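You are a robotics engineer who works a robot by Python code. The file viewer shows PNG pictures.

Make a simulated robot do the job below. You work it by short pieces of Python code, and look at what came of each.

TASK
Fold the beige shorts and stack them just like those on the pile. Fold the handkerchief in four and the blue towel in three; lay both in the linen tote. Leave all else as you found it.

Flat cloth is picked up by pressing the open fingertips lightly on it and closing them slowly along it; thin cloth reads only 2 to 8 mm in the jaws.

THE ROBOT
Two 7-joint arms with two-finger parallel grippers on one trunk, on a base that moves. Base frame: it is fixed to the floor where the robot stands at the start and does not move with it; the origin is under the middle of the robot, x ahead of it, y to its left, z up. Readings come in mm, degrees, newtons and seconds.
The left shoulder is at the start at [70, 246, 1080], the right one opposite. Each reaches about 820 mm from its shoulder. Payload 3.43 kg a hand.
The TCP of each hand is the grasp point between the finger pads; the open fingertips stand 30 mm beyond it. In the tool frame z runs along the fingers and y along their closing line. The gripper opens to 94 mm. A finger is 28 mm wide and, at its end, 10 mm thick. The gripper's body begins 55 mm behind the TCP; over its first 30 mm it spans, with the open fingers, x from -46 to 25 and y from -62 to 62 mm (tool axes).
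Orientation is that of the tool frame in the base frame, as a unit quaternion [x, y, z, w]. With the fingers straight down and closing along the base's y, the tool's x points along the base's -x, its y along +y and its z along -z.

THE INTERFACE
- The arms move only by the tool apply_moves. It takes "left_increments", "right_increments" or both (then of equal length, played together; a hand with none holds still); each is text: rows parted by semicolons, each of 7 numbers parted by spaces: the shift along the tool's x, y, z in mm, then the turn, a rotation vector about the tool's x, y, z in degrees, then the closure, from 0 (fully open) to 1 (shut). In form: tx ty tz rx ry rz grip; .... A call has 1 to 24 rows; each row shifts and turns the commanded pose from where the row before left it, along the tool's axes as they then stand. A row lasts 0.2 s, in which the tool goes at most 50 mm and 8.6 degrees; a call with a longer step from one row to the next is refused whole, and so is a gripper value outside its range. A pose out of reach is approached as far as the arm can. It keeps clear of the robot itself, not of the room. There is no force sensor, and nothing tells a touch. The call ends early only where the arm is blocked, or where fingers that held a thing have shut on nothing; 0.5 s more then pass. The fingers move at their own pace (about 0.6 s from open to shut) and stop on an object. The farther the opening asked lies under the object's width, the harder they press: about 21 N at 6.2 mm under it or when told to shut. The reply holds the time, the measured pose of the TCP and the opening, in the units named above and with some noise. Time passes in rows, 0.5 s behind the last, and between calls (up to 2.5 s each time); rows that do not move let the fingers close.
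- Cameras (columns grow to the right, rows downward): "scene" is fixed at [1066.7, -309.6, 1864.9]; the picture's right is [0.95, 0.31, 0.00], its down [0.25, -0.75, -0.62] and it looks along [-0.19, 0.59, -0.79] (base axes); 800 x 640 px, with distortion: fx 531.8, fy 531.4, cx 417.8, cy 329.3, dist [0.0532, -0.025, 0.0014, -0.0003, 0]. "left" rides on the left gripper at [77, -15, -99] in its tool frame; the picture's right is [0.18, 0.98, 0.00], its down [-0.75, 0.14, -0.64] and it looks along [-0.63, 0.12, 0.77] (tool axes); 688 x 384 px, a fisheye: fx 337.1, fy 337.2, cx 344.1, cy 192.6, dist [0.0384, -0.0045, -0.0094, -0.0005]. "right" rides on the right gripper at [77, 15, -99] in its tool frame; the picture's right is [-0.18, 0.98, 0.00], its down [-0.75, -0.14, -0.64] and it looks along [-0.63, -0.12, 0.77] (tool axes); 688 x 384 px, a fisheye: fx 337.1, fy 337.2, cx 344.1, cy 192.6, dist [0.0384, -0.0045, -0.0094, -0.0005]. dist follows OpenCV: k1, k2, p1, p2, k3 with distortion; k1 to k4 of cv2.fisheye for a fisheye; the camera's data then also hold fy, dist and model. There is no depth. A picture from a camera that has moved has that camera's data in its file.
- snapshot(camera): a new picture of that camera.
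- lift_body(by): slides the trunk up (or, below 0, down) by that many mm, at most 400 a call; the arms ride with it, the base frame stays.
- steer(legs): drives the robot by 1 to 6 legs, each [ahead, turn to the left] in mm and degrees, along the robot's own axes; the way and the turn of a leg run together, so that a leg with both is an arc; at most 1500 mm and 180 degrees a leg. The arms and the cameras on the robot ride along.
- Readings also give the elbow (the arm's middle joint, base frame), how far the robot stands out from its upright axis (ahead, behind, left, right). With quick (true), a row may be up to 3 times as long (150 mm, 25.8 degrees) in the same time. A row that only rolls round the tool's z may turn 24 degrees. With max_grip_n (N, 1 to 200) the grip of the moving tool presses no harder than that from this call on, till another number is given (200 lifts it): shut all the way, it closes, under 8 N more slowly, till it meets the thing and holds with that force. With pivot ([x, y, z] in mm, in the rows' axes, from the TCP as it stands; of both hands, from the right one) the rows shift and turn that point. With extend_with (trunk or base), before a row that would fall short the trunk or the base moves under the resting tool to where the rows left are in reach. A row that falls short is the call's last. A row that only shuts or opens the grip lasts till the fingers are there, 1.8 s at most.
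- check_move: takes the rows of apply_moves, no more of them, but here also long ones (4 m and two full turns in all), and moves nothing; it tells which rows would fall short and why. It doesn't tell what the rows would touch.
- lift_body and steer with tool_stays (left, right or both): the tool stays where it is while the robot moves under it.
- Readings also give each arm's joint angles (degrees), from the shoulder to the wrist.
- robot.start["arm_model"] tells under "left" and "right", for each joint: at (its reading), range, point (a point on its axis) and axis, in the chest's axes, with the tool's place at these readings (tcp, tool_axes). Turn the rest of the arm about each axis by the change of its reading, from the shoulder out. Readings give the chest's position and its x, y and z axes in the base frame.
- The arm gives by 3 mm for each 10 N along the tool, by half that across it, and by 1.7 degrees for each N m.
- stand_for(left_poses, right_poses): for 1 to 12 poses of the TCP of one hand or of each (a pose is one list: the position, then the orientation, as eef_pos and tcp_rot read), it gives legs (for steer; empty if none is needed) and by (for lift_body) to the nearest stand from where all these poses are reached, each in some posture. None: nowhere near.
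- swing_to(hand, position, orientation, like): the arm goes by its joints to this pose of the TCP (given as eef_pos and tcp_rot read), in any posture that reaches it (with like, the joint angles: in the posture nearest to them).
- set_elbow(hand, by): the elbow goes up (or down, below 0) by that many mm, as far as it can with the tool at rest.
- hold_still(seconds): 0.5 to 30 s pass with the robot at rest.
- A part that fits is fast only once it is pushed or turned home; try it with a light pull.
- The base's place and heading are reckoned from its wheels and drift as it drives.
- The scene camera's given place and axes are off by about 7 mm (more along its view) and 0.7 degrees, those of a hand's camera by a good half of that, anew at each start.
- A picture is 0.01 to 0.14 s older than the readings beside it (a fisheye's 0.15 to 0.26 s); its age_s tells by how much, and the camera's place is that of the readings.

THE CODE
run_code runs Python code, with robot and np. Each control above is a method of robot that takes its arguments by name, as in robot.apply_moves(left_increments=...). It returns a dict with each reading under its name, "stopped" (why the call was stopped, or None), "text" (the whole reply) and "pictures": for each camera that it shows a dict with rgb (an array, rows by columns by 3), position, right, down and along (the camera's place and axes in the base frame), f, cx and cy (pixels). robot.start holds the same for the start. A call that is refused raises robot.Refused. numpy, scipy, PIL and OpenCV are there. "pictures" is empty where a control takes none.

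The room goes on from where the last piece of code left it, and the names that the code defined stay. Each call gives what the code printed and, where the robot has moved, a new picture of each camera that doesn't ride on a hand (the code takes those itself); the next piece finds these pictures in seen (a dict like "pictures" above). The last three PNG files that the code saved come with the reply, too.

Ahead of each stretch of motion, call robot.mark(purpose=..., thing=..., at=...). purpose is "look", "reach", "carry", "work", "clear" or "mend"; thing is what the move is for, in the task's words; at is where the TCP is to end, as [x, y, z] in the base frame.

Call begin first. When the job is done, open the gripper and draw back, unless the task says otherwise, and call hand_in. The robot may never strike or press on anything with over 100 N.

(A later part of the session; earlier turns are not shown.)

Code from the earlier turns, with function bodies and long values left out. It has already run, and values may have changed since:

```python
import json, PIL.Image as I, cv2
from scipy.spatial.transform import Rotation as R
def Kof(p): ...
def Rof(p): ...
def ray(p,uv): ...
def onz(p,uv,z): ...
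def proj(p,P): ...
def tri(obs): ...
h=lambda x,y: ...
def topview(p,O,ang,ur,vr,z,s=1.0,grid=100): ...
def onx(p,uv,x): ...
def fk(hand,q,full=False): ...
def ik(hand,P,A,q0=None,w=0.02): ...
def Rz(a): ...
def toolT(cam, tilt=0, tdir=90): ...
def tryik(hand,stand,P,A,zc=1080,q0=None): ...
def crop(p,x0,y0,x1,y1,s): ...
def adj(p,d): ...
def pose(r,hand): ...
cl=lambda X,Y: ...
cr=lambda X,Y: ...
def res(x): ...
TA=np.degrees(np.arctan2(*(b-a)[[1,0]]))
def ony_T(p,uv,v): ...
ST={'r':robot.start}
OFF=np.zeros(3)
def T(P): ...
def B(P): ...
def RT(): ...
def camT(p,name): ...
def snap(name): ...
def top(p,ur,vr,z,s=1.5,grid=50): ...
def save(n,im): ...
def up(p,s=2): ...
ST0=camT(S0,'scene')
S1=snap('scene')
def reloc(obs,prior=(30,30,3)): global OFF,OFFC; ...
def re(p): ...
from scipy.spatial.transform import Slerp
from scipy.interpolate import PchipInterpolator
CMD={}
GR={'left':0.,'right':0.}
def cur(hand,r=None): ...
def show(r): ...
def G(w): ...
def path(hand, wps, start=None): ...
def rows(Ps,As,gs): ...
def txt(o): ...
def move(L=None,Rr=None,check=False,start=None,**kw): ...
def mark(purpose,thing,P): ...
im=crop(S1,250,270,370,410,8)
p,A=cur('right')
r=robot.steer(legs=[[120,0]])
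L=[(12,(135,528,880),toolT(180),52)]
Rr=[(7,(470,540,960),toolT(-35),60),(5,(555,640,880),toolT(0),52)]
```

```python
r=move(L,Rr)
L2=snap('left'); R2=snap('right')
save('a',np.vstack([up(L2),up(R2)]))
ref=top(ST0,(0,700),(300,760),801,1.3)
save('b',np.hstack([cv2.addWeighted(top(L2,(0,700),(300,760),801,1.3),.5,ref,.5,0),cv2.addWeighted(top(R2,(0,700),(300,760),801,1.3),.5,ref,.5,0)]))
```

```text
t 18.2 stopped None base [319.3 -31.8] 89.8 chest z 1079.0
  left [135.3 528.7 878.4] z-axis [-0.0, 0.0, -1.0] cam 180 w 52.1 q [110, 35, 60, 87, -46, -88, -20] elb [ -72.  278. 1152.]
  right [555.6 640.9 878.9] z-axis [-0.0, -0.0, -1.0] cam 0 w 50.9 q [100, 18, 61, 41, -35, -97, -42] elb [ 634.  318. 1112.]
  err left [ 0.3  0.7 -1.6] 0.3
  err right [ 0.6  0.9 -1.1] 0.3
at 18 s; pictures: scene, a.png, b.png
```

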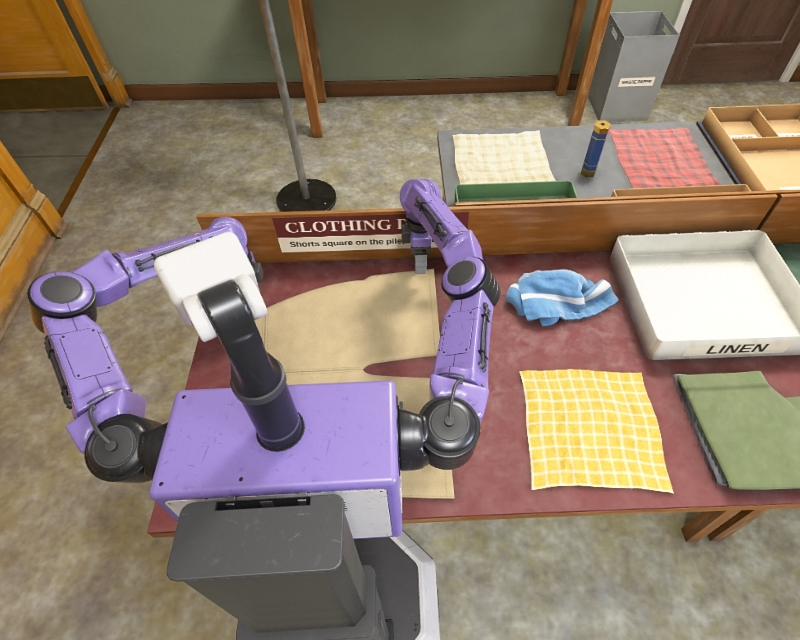

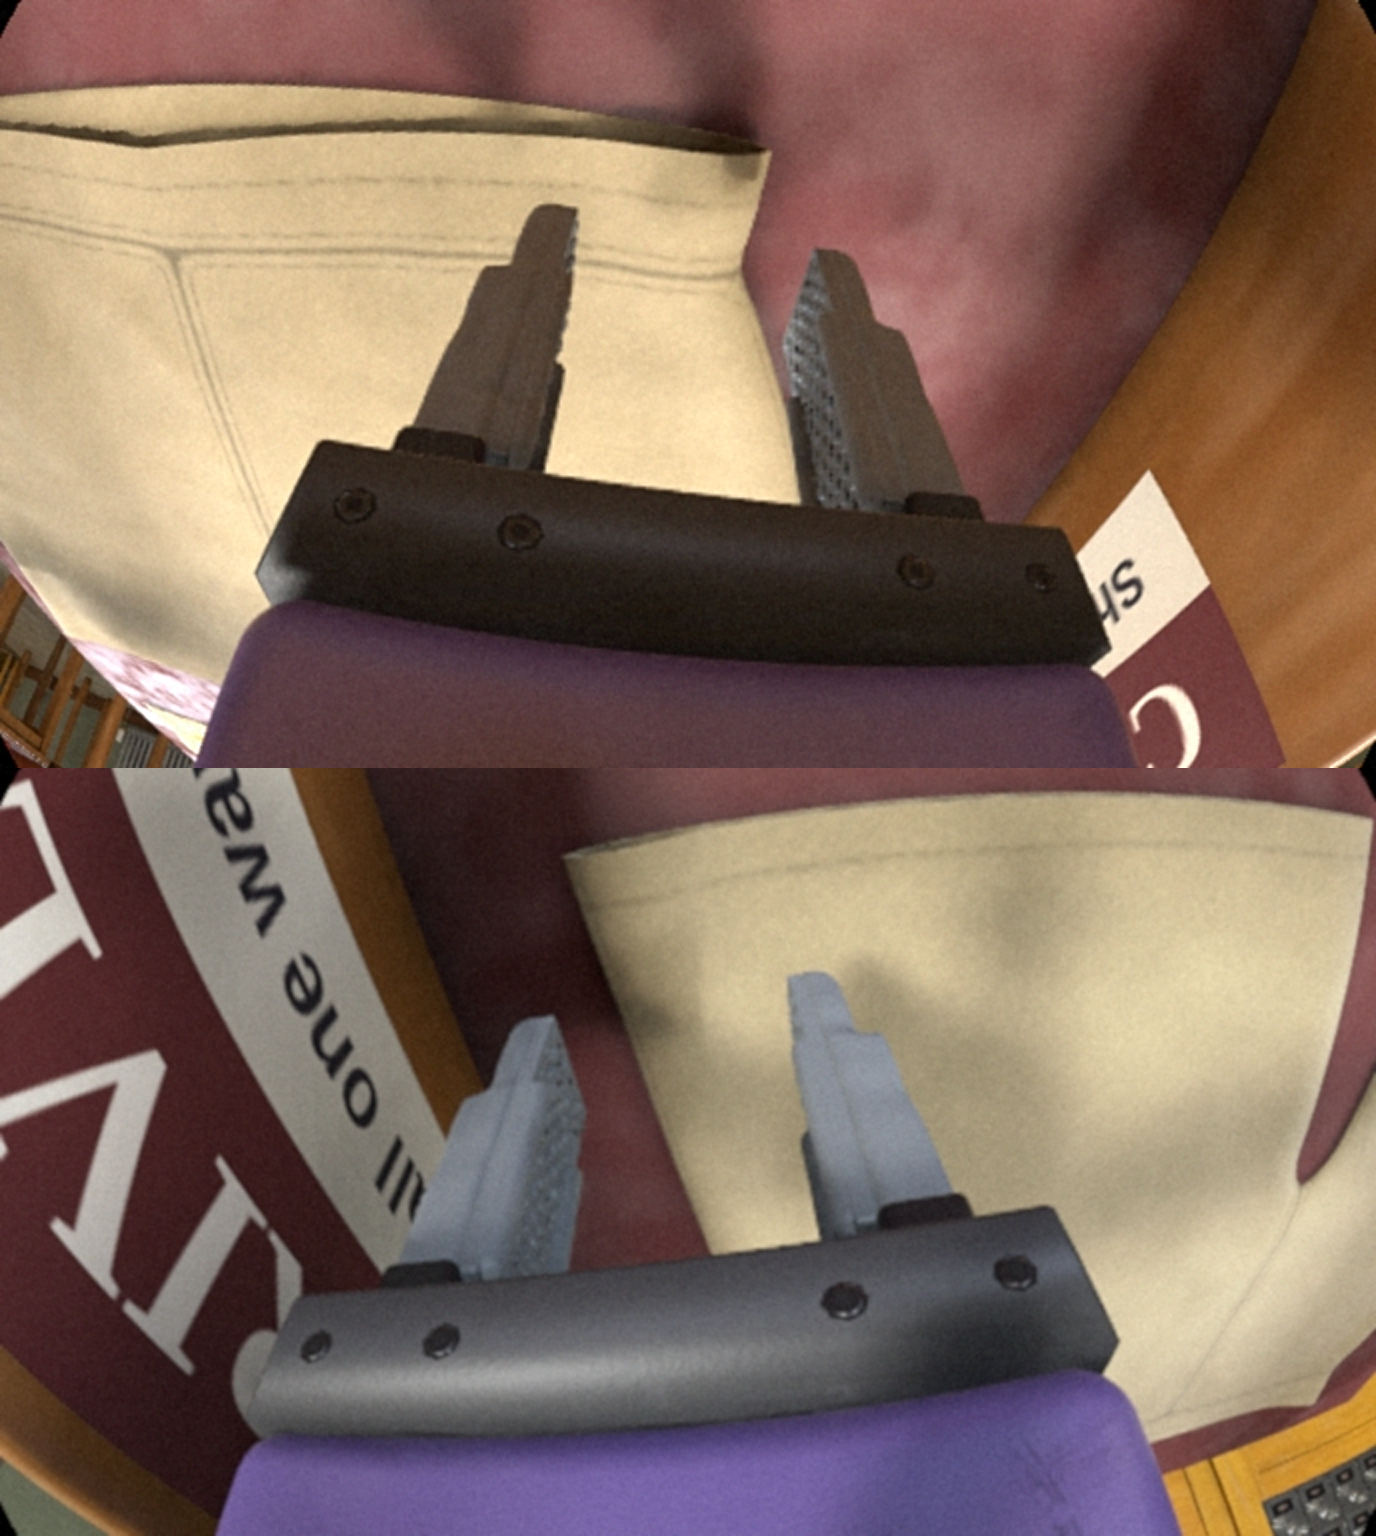

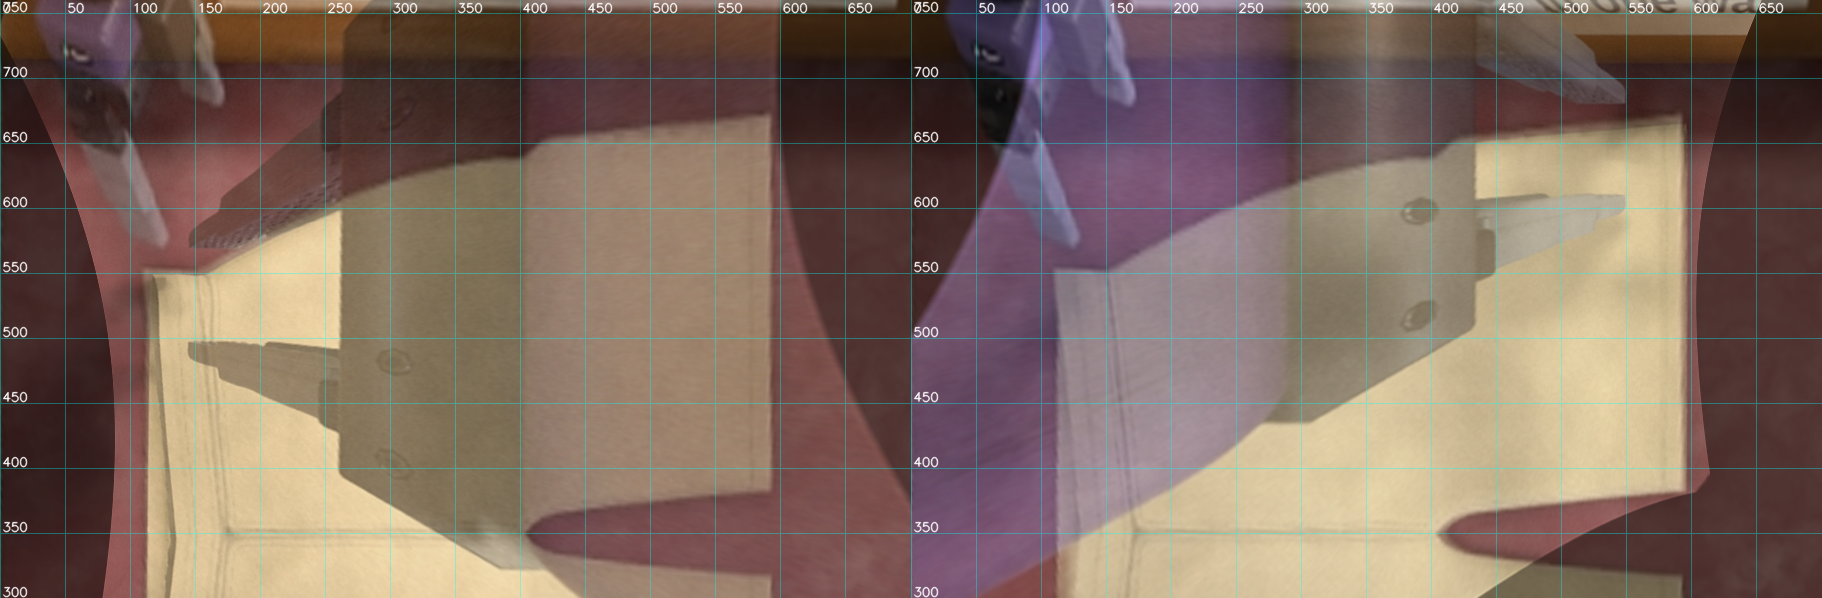

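```python
mark('reach','beige shorts',(135,527,827))
r=move([(3,(135,527,836),toolT(180),52),(2,(135,527,827),None,None)],[(3,(560,642,836),toolT(0),52),(2,(560,642,827),None,None)])
L3=snap('left'); R3=snap('right')
save('a',np.vstack([up(L3),up(R3)]))
```

```text
t 19.6 stopped None base [319.3 -31.8] 89.8 chest z 1080.5
  left [135.4 526.2 832.8] z-axis [0.0, 0.0, -1.0] cam 180 w 51.6 q [105, 35, 60, 86, -52, -83, -21] elb [ -70.  285. 1130.]
  right [560.3 641.  832.3] z-axis [-0.0, -0.0, -1.0] cam 0 w 50.6 q [94, 18, 63, 38, -39, -92, -46] elb [ 629.  320. 1085.]
  err left [ 0.4 -0.8  5.8] 0.2
  err right [ 0.3 -1.   5.3] 0.2
at 20 s; pictures: scene, a.png
```

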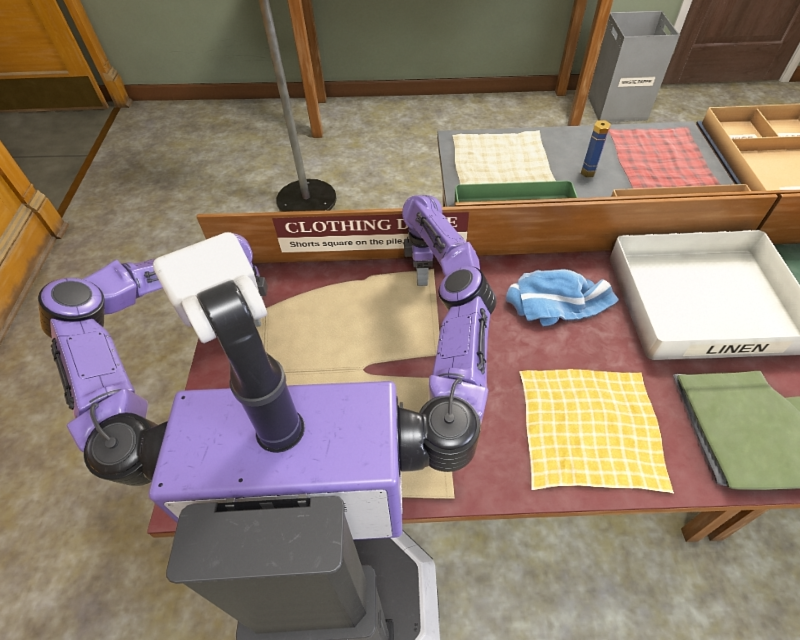

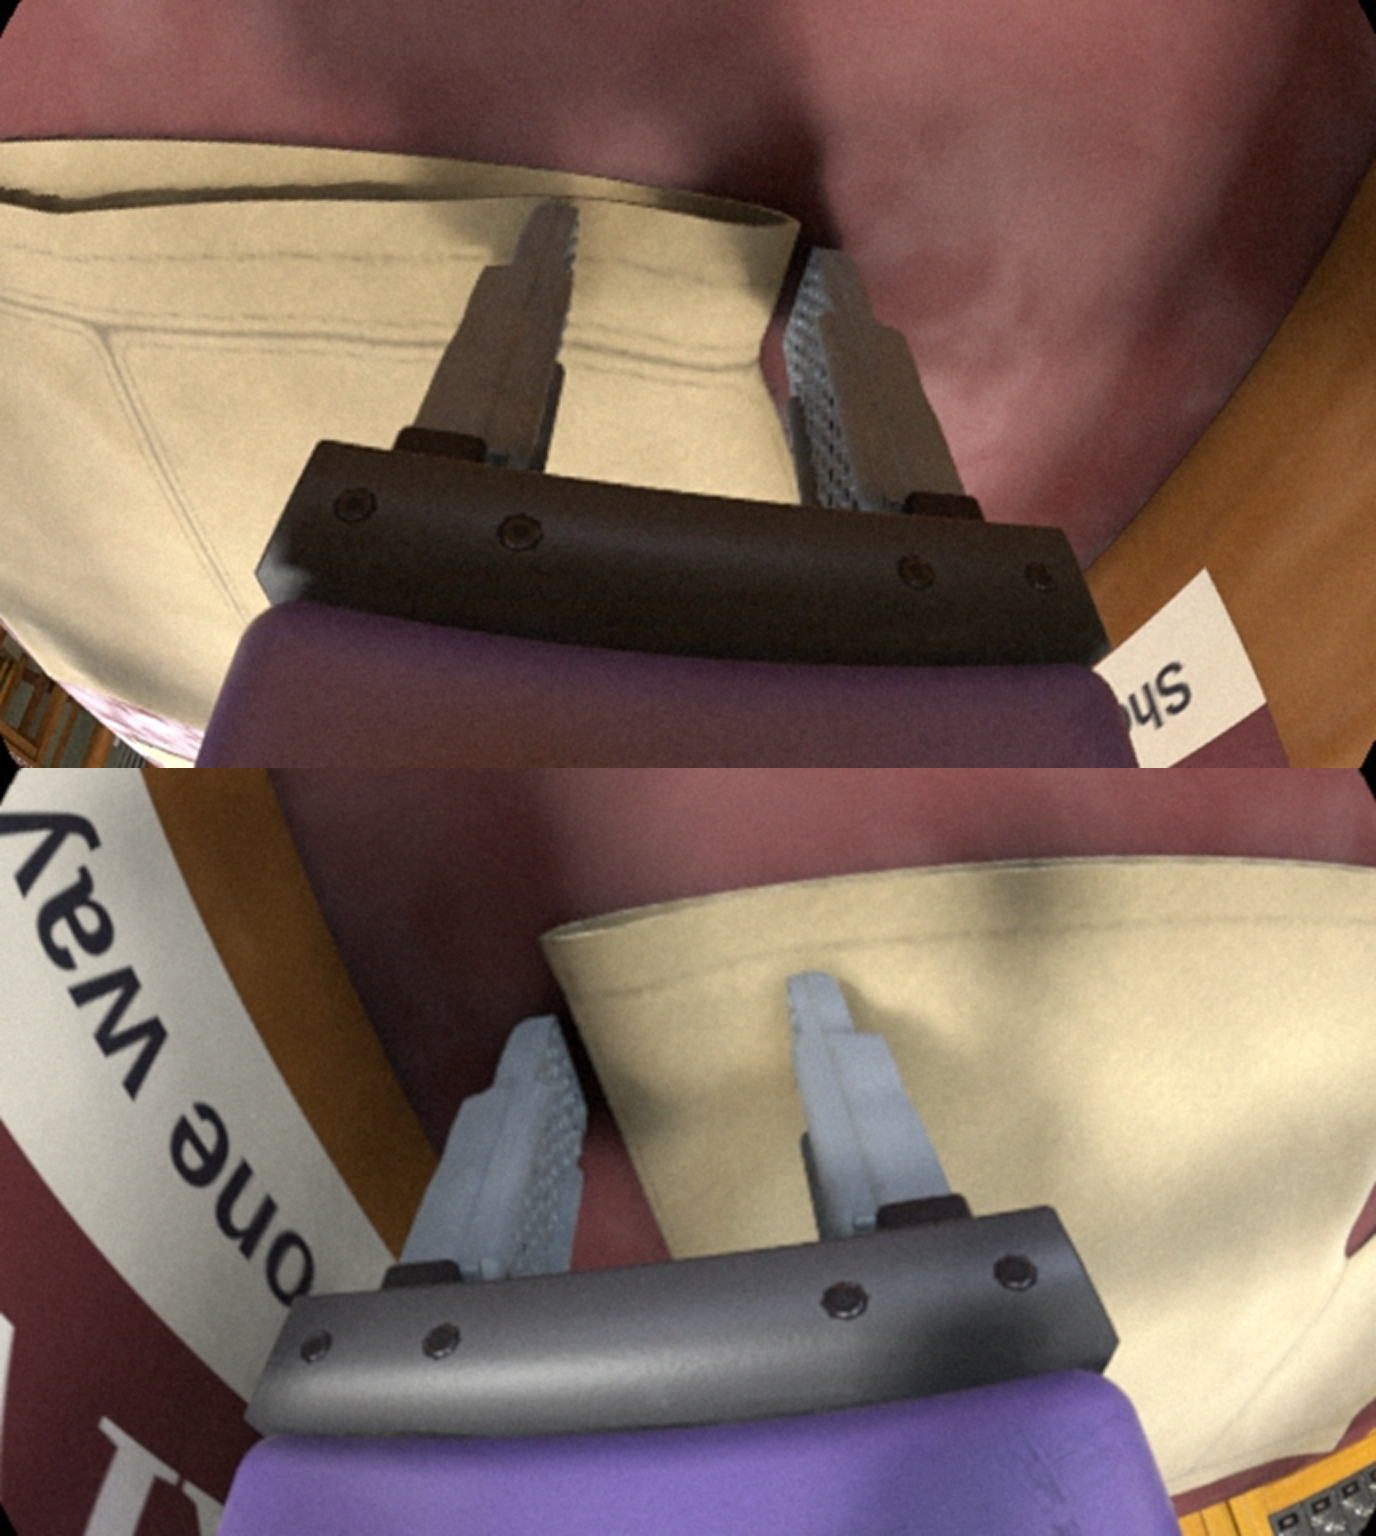

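```python
mark('work','beige shorts',(135,527,832))
r=move([(8,None,None,0),(2,None,None,0)],[(8,None,None,0),(2,None,None,0)])
L4=snap('left'); R4=snap('right')
save('a',np.vstack([up(L4),up(R4)]))
```

```text
t 23.8 stopped None base [319.3 -31.8] 89.8 chest z 1080.1
  left [135.9 525.2 832.9] z-axis [0.01, 0.0, -1.0] cam -180 w 8.9 q [105, 35, 60, 86, -52, -82, -21] elb [ -70.  285. 1131.]
  right [559.5 639.9 833.1] z-axis [0.0, 0.01, -1.0] cam 0 w 11.8 q [94, 18, 62, 39, -40, -92, -46] elb [ 631.  320. 1086.]
  err left [ 0.4 -1.   0.1] 0.3
  err right [-0.8 -1.1  0.8] 0.6
at 24 s; pictures: scene, a.png
```

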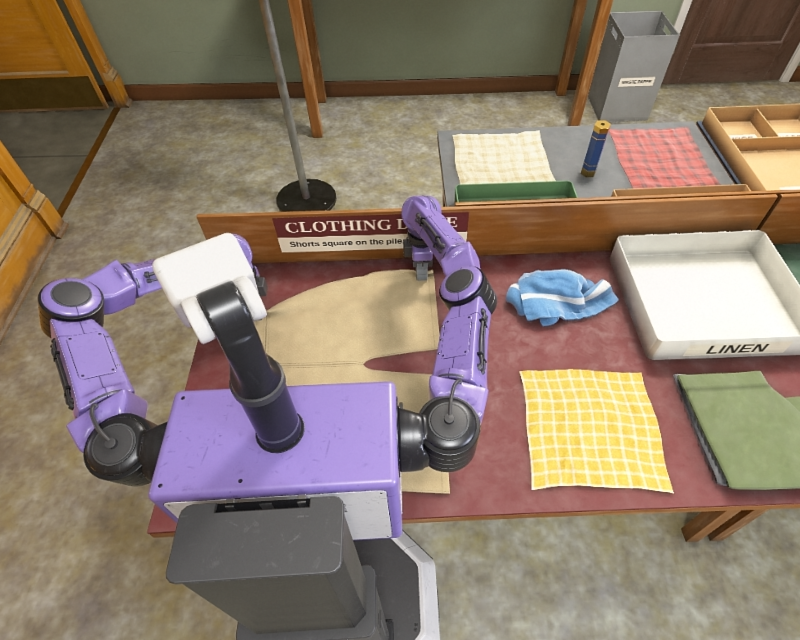

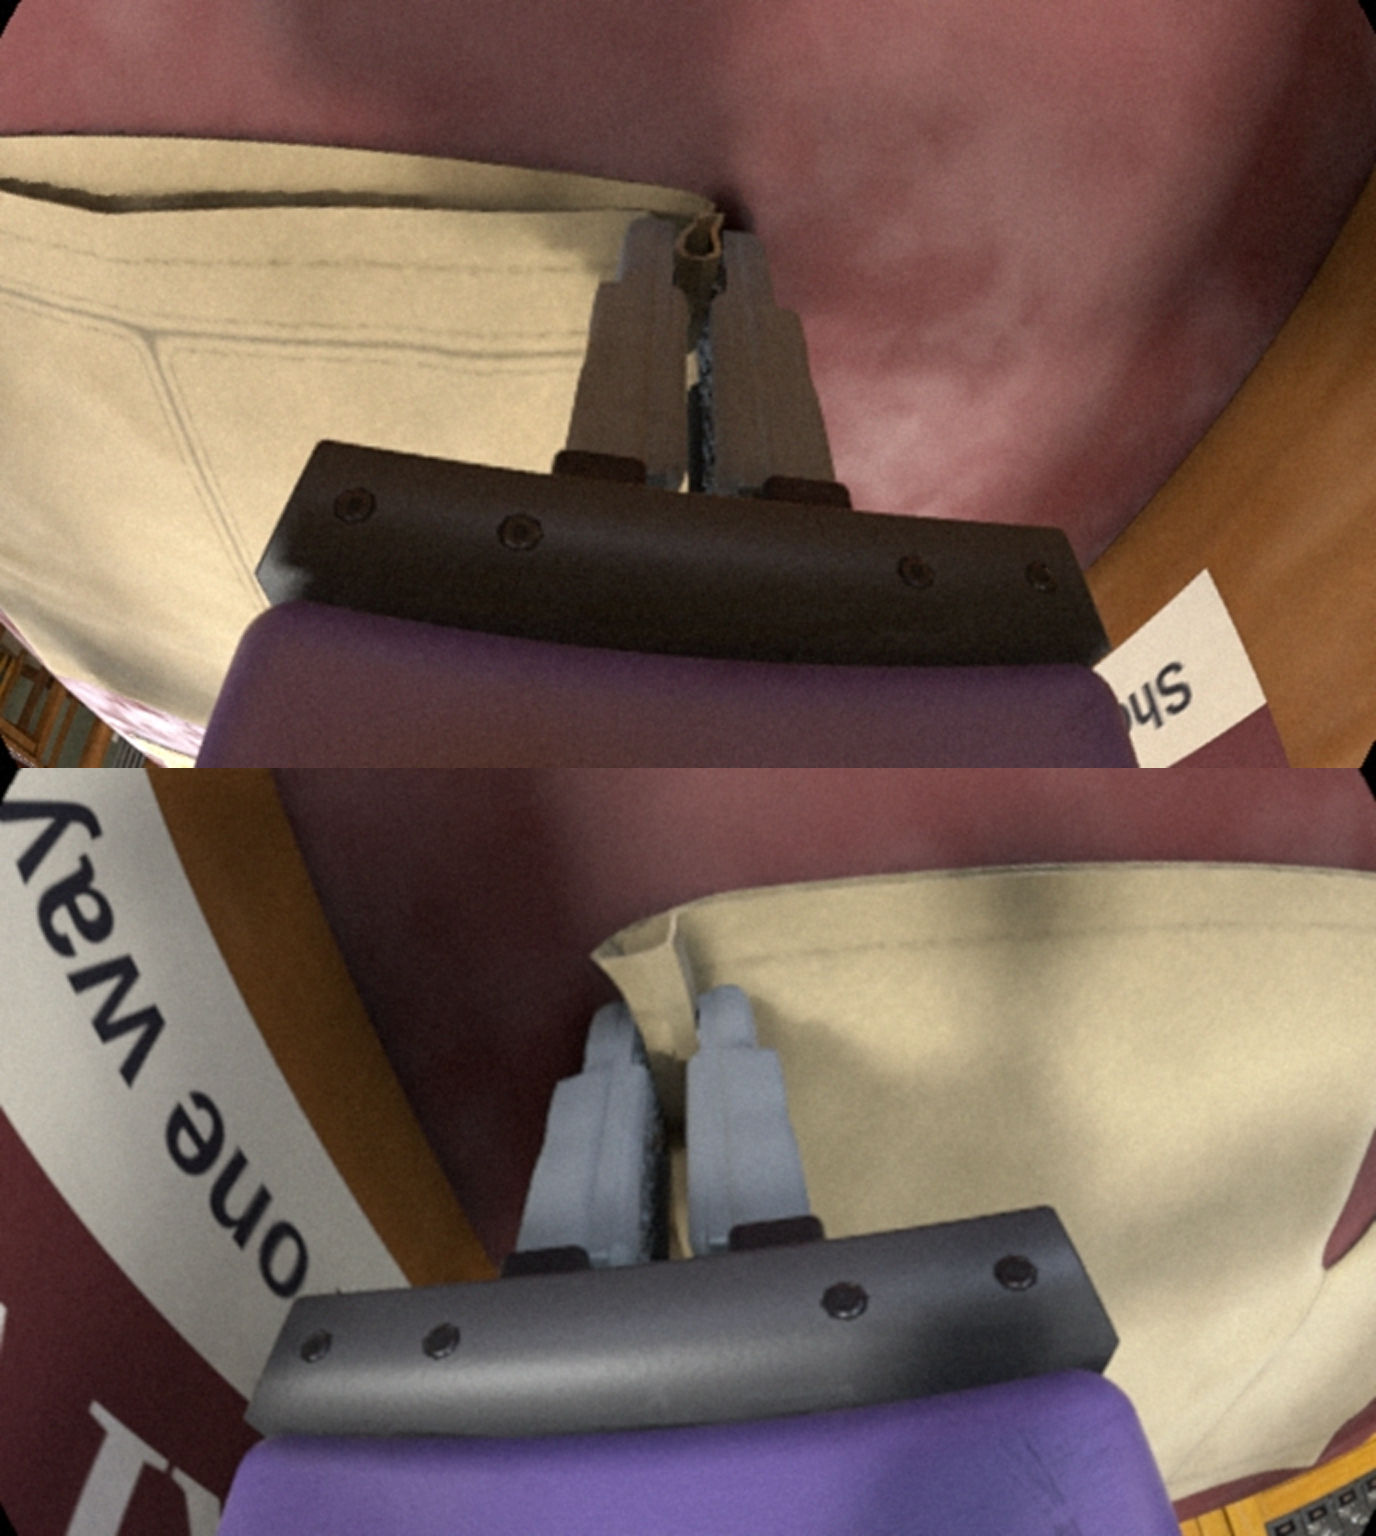

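```python
S4=snap('scene')
save('a',np.hstack([top(S4,(0,700),(0,760),801,1.3),top(ST0,(0,700),(0,760),801,1.3)]))
save('b',np.hstack([top(L4,(0,700),(0,760),801,1.3),top(R4,(0,700),(0,760),801,1.3)]))
```

```text
at 24 s; pictures: a.png, b.png
```

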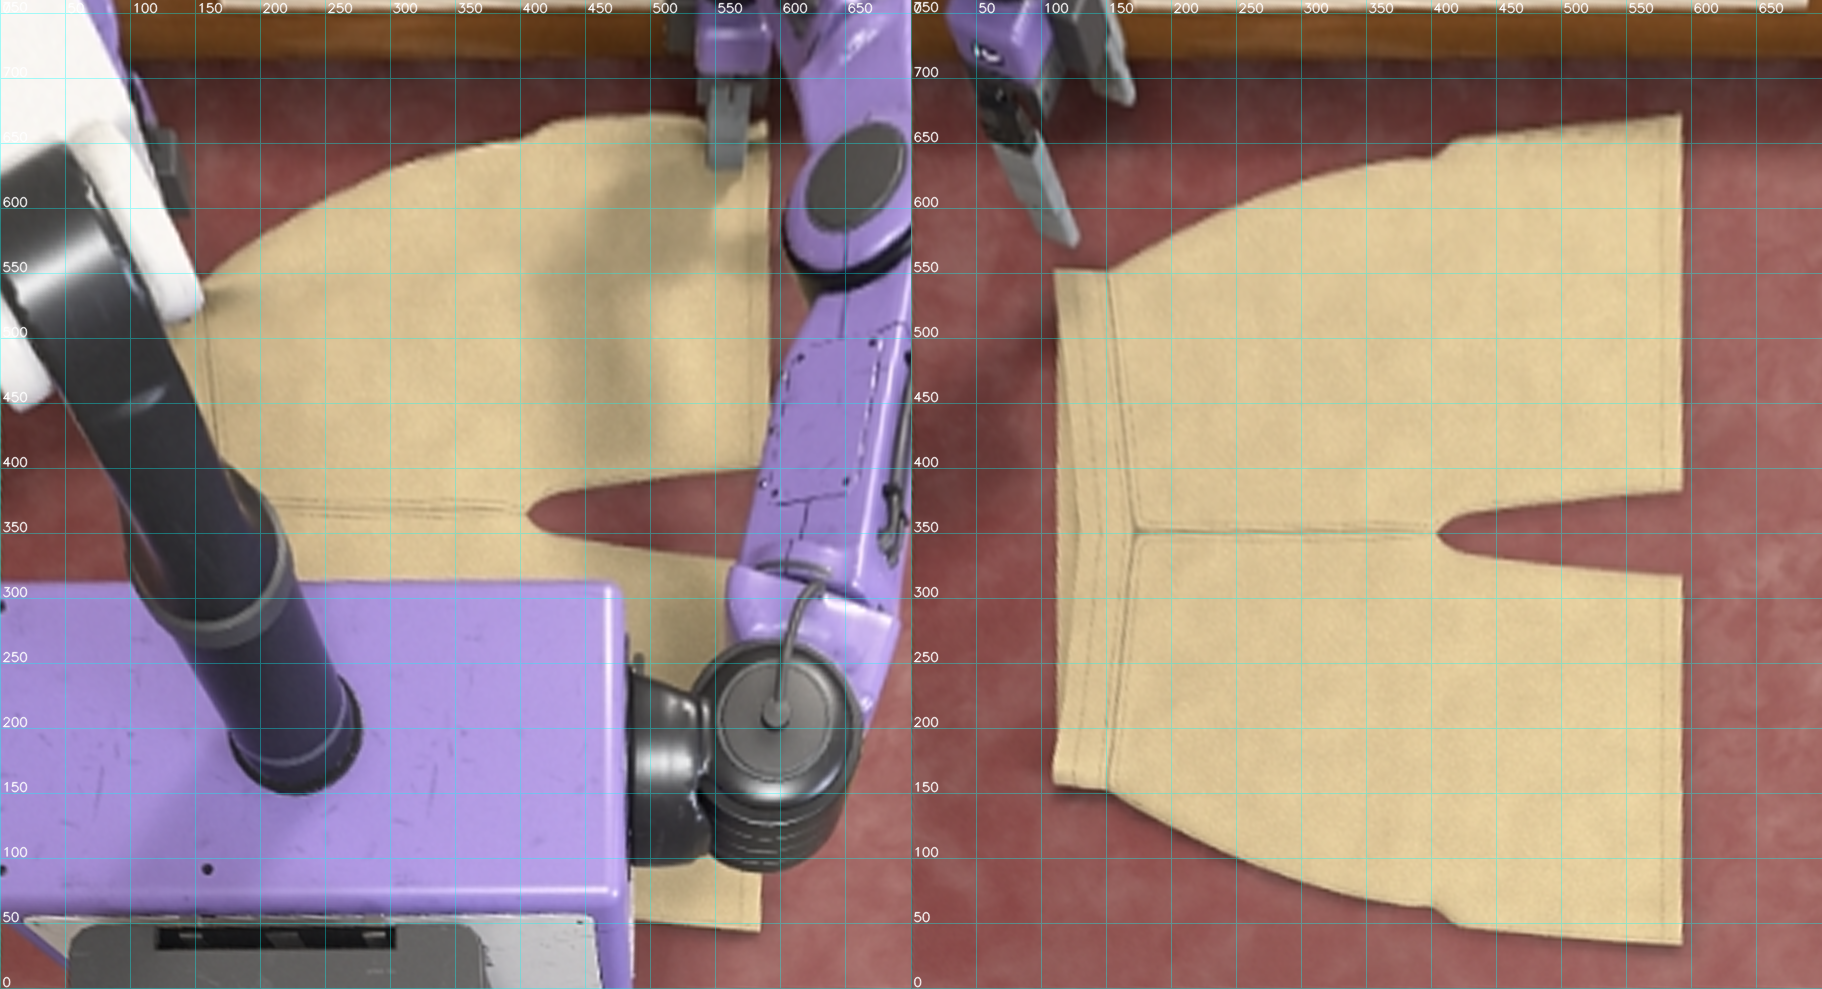

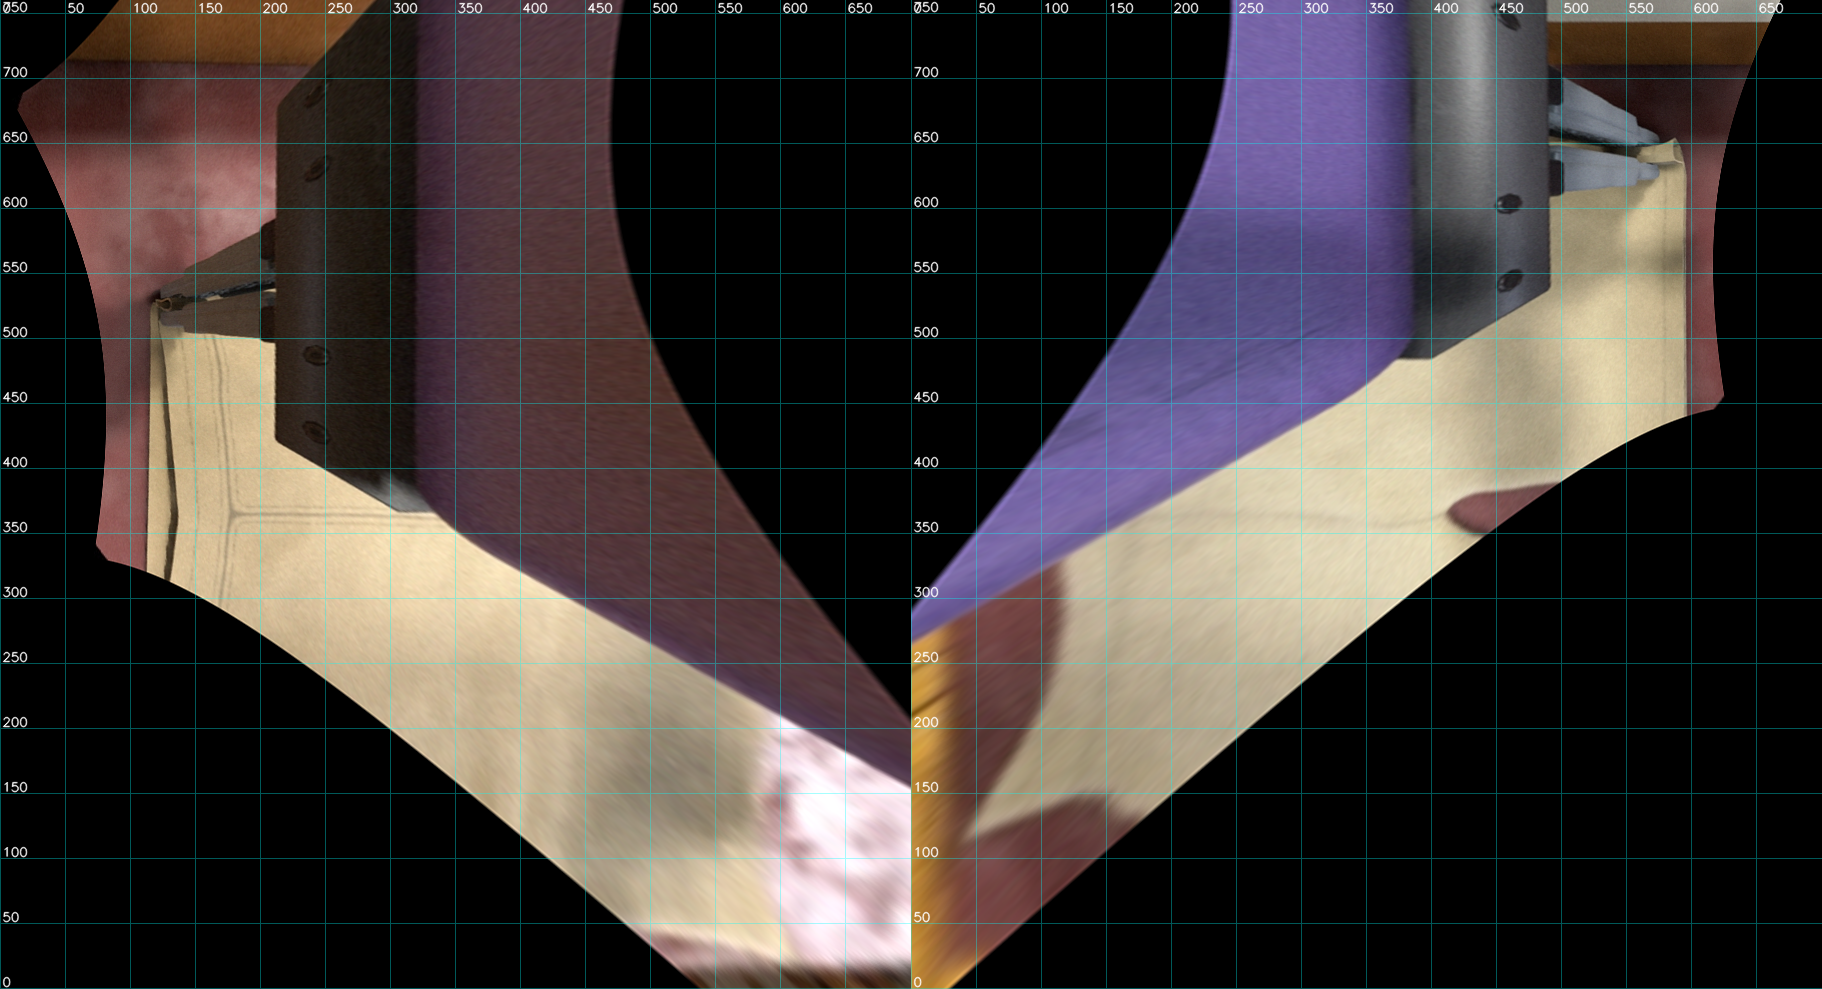

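```python
mark('work','beige shorts',(553,75,850))
L=[(2,(135,520,855),toolT(180),None),(5,(135,485,925),toolT(180,8),None)]
Rr=[(2,(560,622,865),toolT(0),None),(5,(557,490,985),toolT(0,8),None)]
r=move(L,Rr)
if not r['stopped'] and min(r['left_gripper_width'],r['right_gripper_width'])>2:
    r=robot.steer(legs=[[-240,0]]); show(r)
L5=snap('left'); R5=snap('right')
save('a',np.vstack([up(L5),up(R5)]))
```

```text
t 26.0 stopped None base [319.3 -31.8] 89.8 chest z 1080.1
  left [134.5 486.7 919.7] z-axis [-0.01, 0.13, -0.99] cam -180 w 8.6 q [119, 44, 60, 105, -54, -86, -10] elb [-110.  241. 1177.]
  right [557.1 492.7 979.6] z-axis [0.0, 0.13, -0.99] cam 0 w 7.4 q [129, 49, 57, 102, -45, -93, -17] elb [ 769.  208. 1198.]
  err left [-0.5  1.7 -5.3] 0.4
  err right [ 0.1  2.7 -5.4] 0.4
t 28.0 stopped None base [ 316.5 -272.3] 89.8 chest z 1080.0
  left [133.7 252.3 918.6] z-axis [-0.01, 0.13, -0.99] cam -180 w 8.6 q [119, 44, 60, 105, -54, -86, -10] elb [-110.    6. 1177.]
  right [556.3 258.  978.6] z-axis [0.0, 0.13, -0.99] cam 0 w 7.4 q [129, 49, 57, 102, -45, -93, -17] elb [ 768.  -27. 1198.]
at 28 s; pictures: scene, a.png
```

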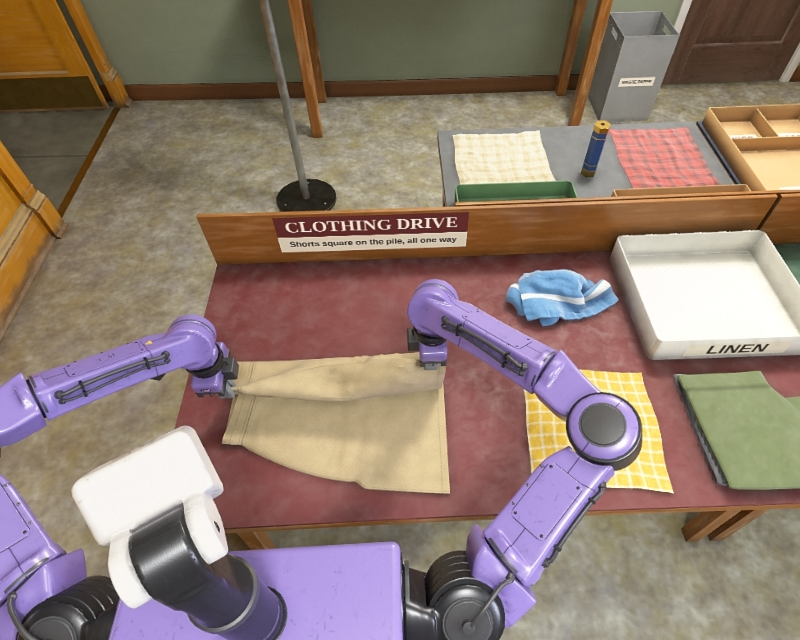

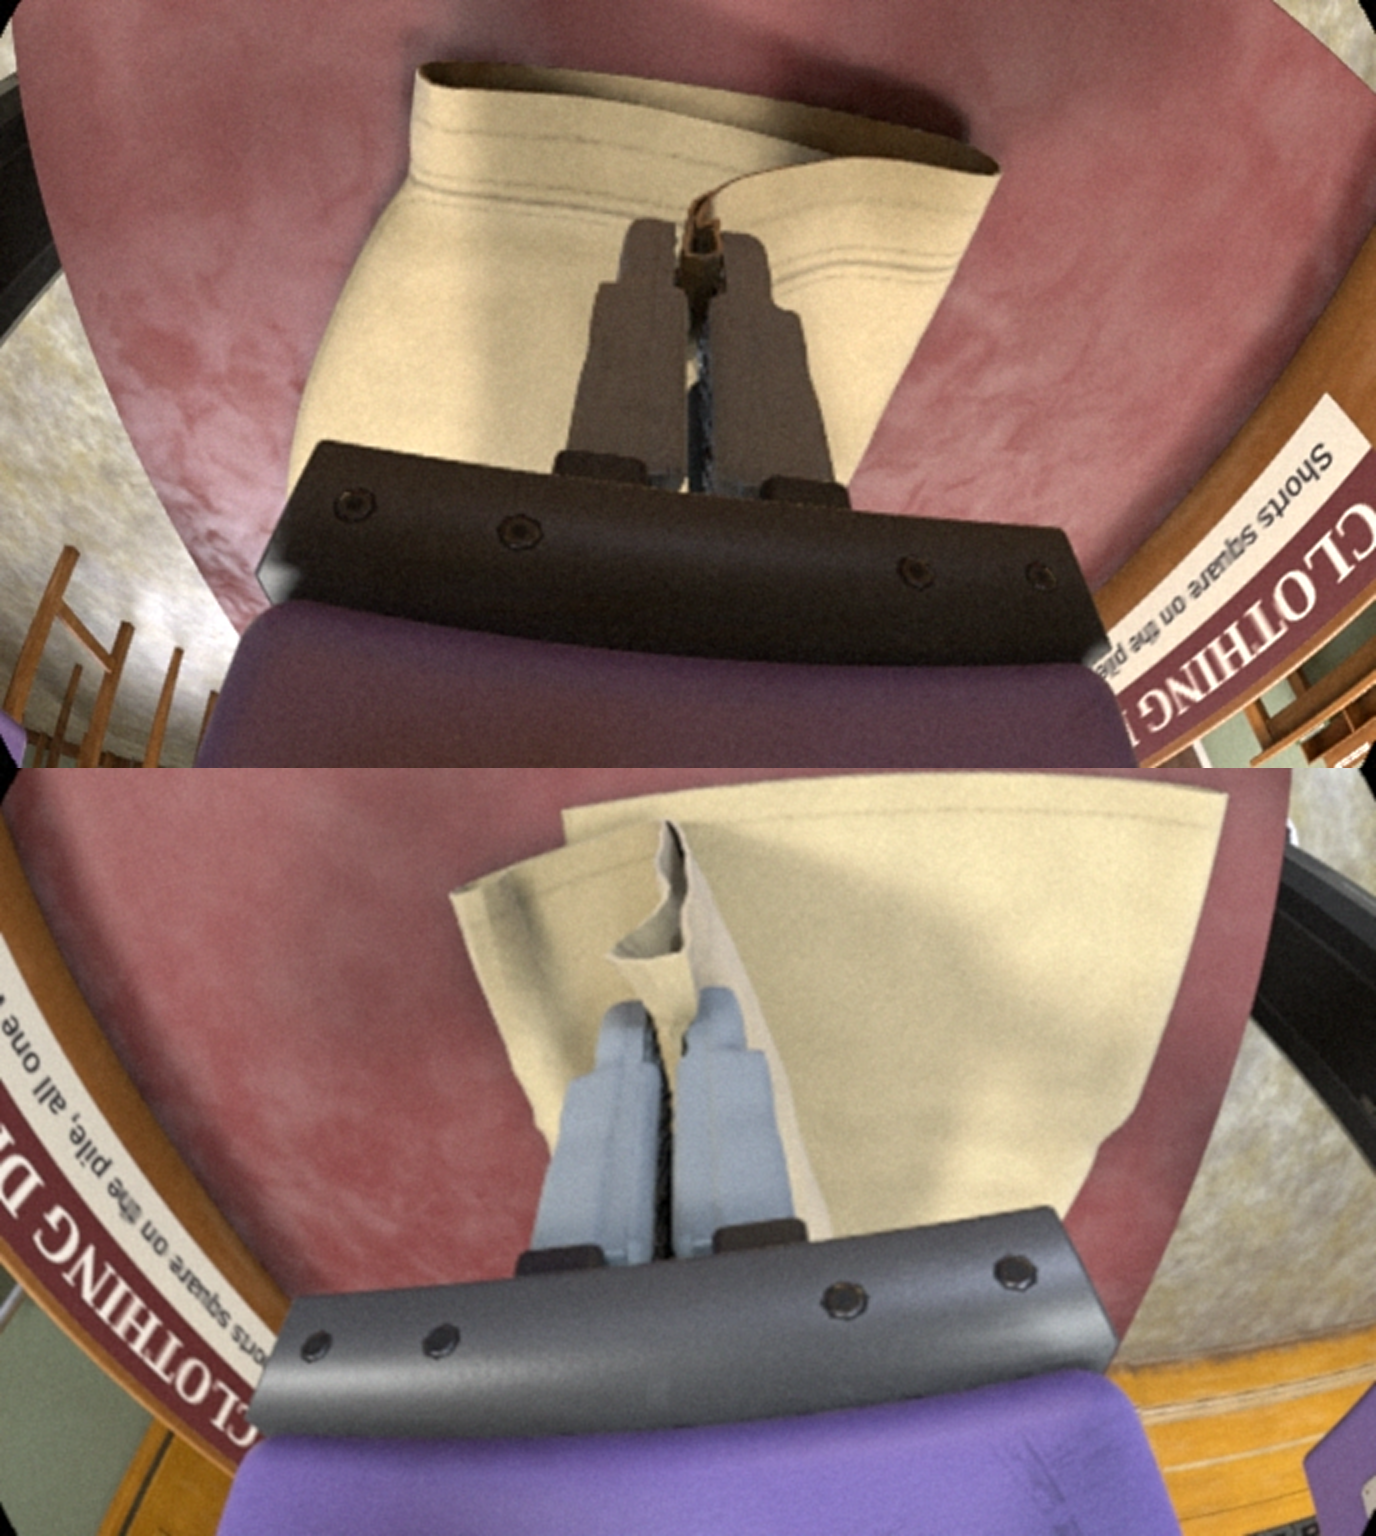

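```python
S5=snap('scene')
ref=top(S5,(-50,700),(-30,480),801,1.25)
save('a',np.vstack([np.hstack([top(L5,(-50,700),(-30,480),801,1.25),top(R5,(-50,700),(-30,480),801,1.25)]),np.hstack([ref,ref])]))
```

```text
at 28 s; pictures: a.png
```

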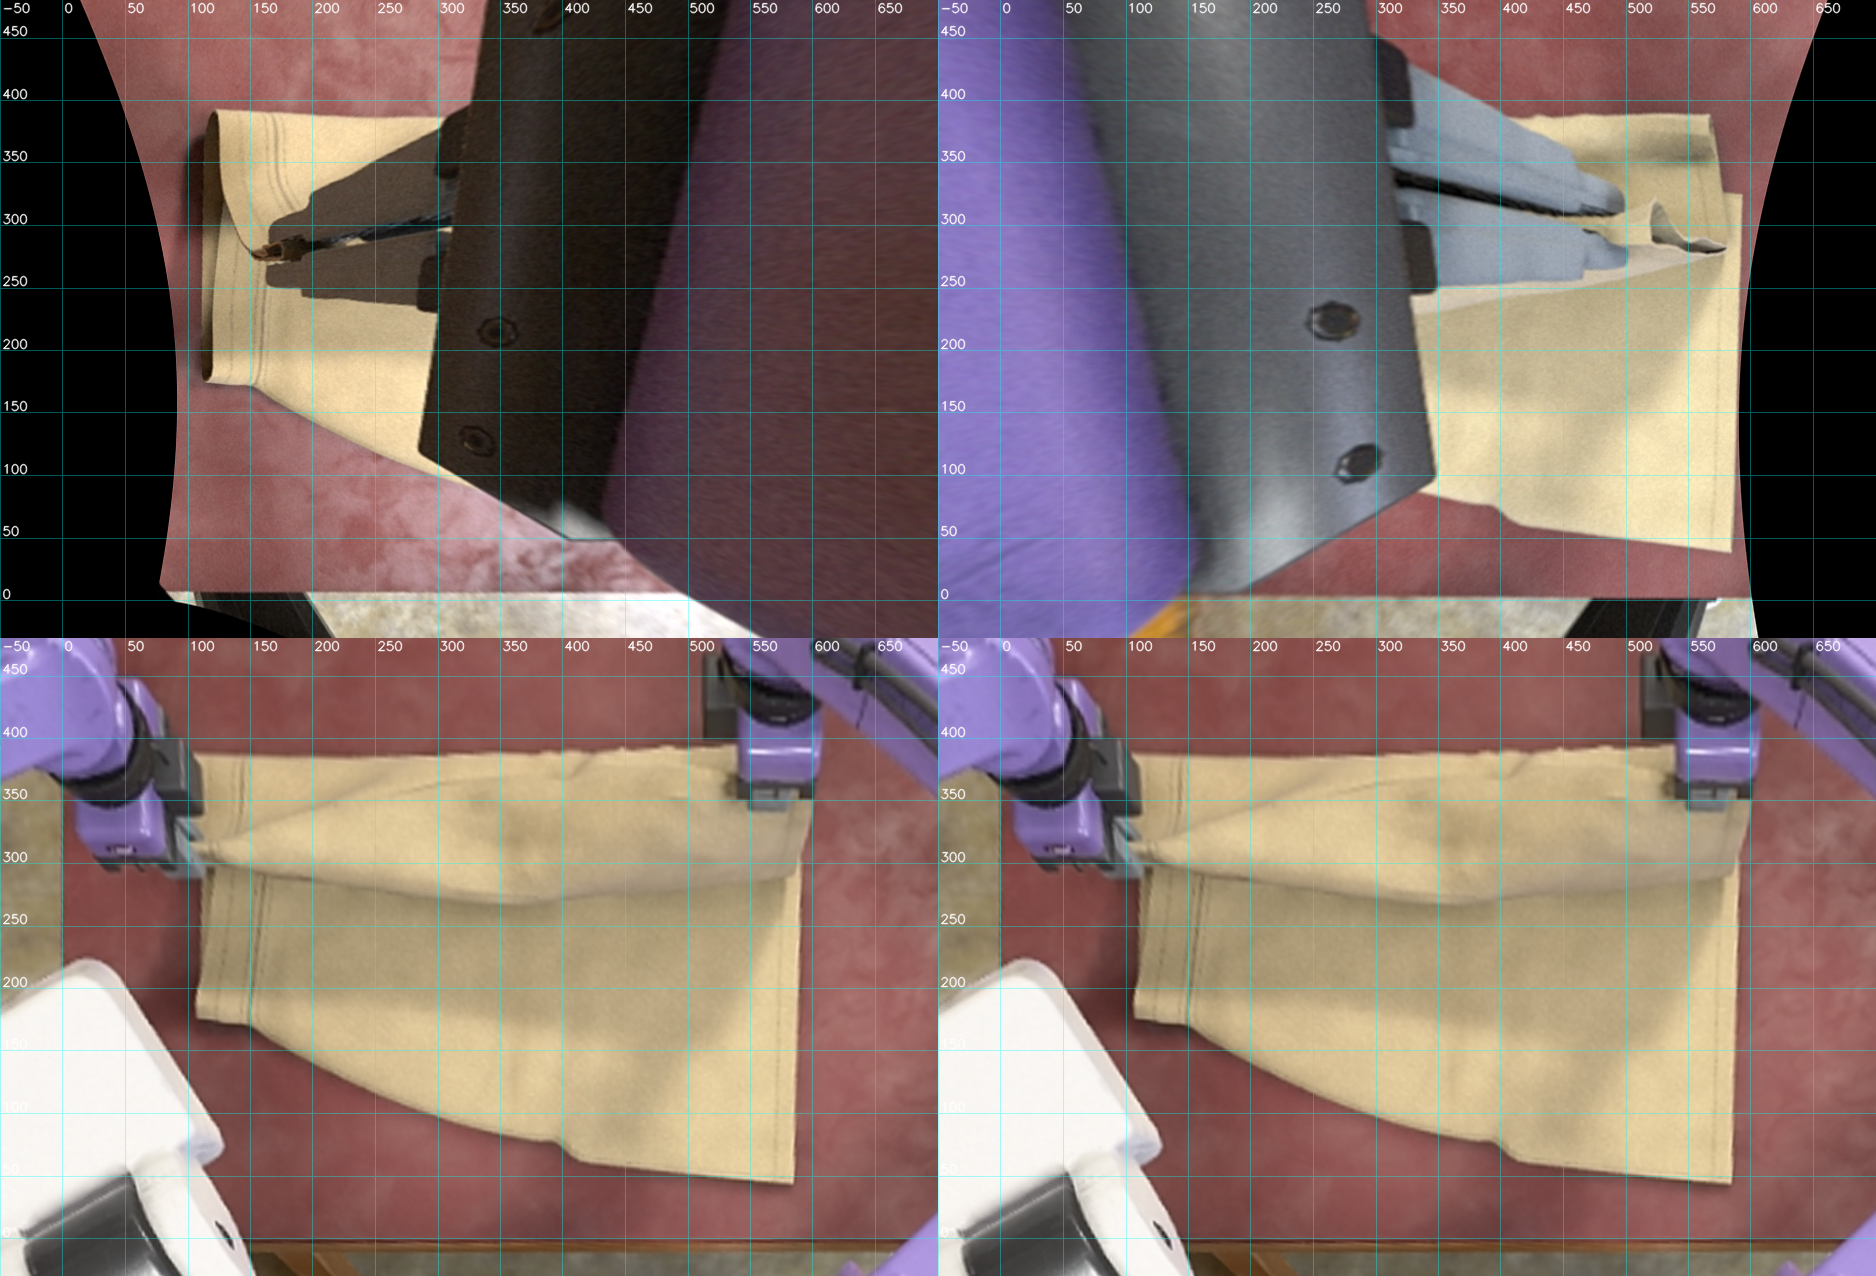

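```python
L=[(5,(133,222,895),toolT(180,16),None),(5,(131,194,854),toolT(180,25),None)]
Rr=[(5,(555,140,925),toolT(0,16),None),(5,(553,72,850),toolT(0,25),None)]
move(L,Rr,check=True)
r=move(L,Rr)
L5=snap('left'); R5=snap('right'); S5=snap('scene')
save('a',np.vstack([up(L5),up(R5)])); save('b',top(S5,(-50,700),(-30,480),805,2))
```

```text
left 10 rows max 11.1 1.8
right 10 rows max 29.3 1.8
right hand would fall short: row 7, 8, 9, 10 (row 7: joint 4 at its end (1 is at the shoulder); short by 11.0 mm and 1.0 degrees; the last pose is in reach with the trunk moved by 150.0 mm; with extend_with the robot looks for a place from which the rows are in reach)
t 30.3 stopped None base [ 316.4 -272.4] 89.9 chest z 1079.8
  left [132.2 209.  882.3] z-axis [0.0, 0.34, -0.94] cam -180 w 8.9 q [120, 52, 54, 124, -79, -75, 3] elb [-142.  -22. 1163.]
  right [554.2 114.7 905.7] z-axis [0.0, 0.32, -0.95] cam 0 w 7.4 q [135, 74, 46, 144, -76, -88, 4] elb [ 839. -117. 1135.]
  err left [ 1.2 15.  28.3] 5.2
  err right [ 1.2 42.7 55.7] 6.4
at 30 s; pictures: scene, a.png, b.png
```

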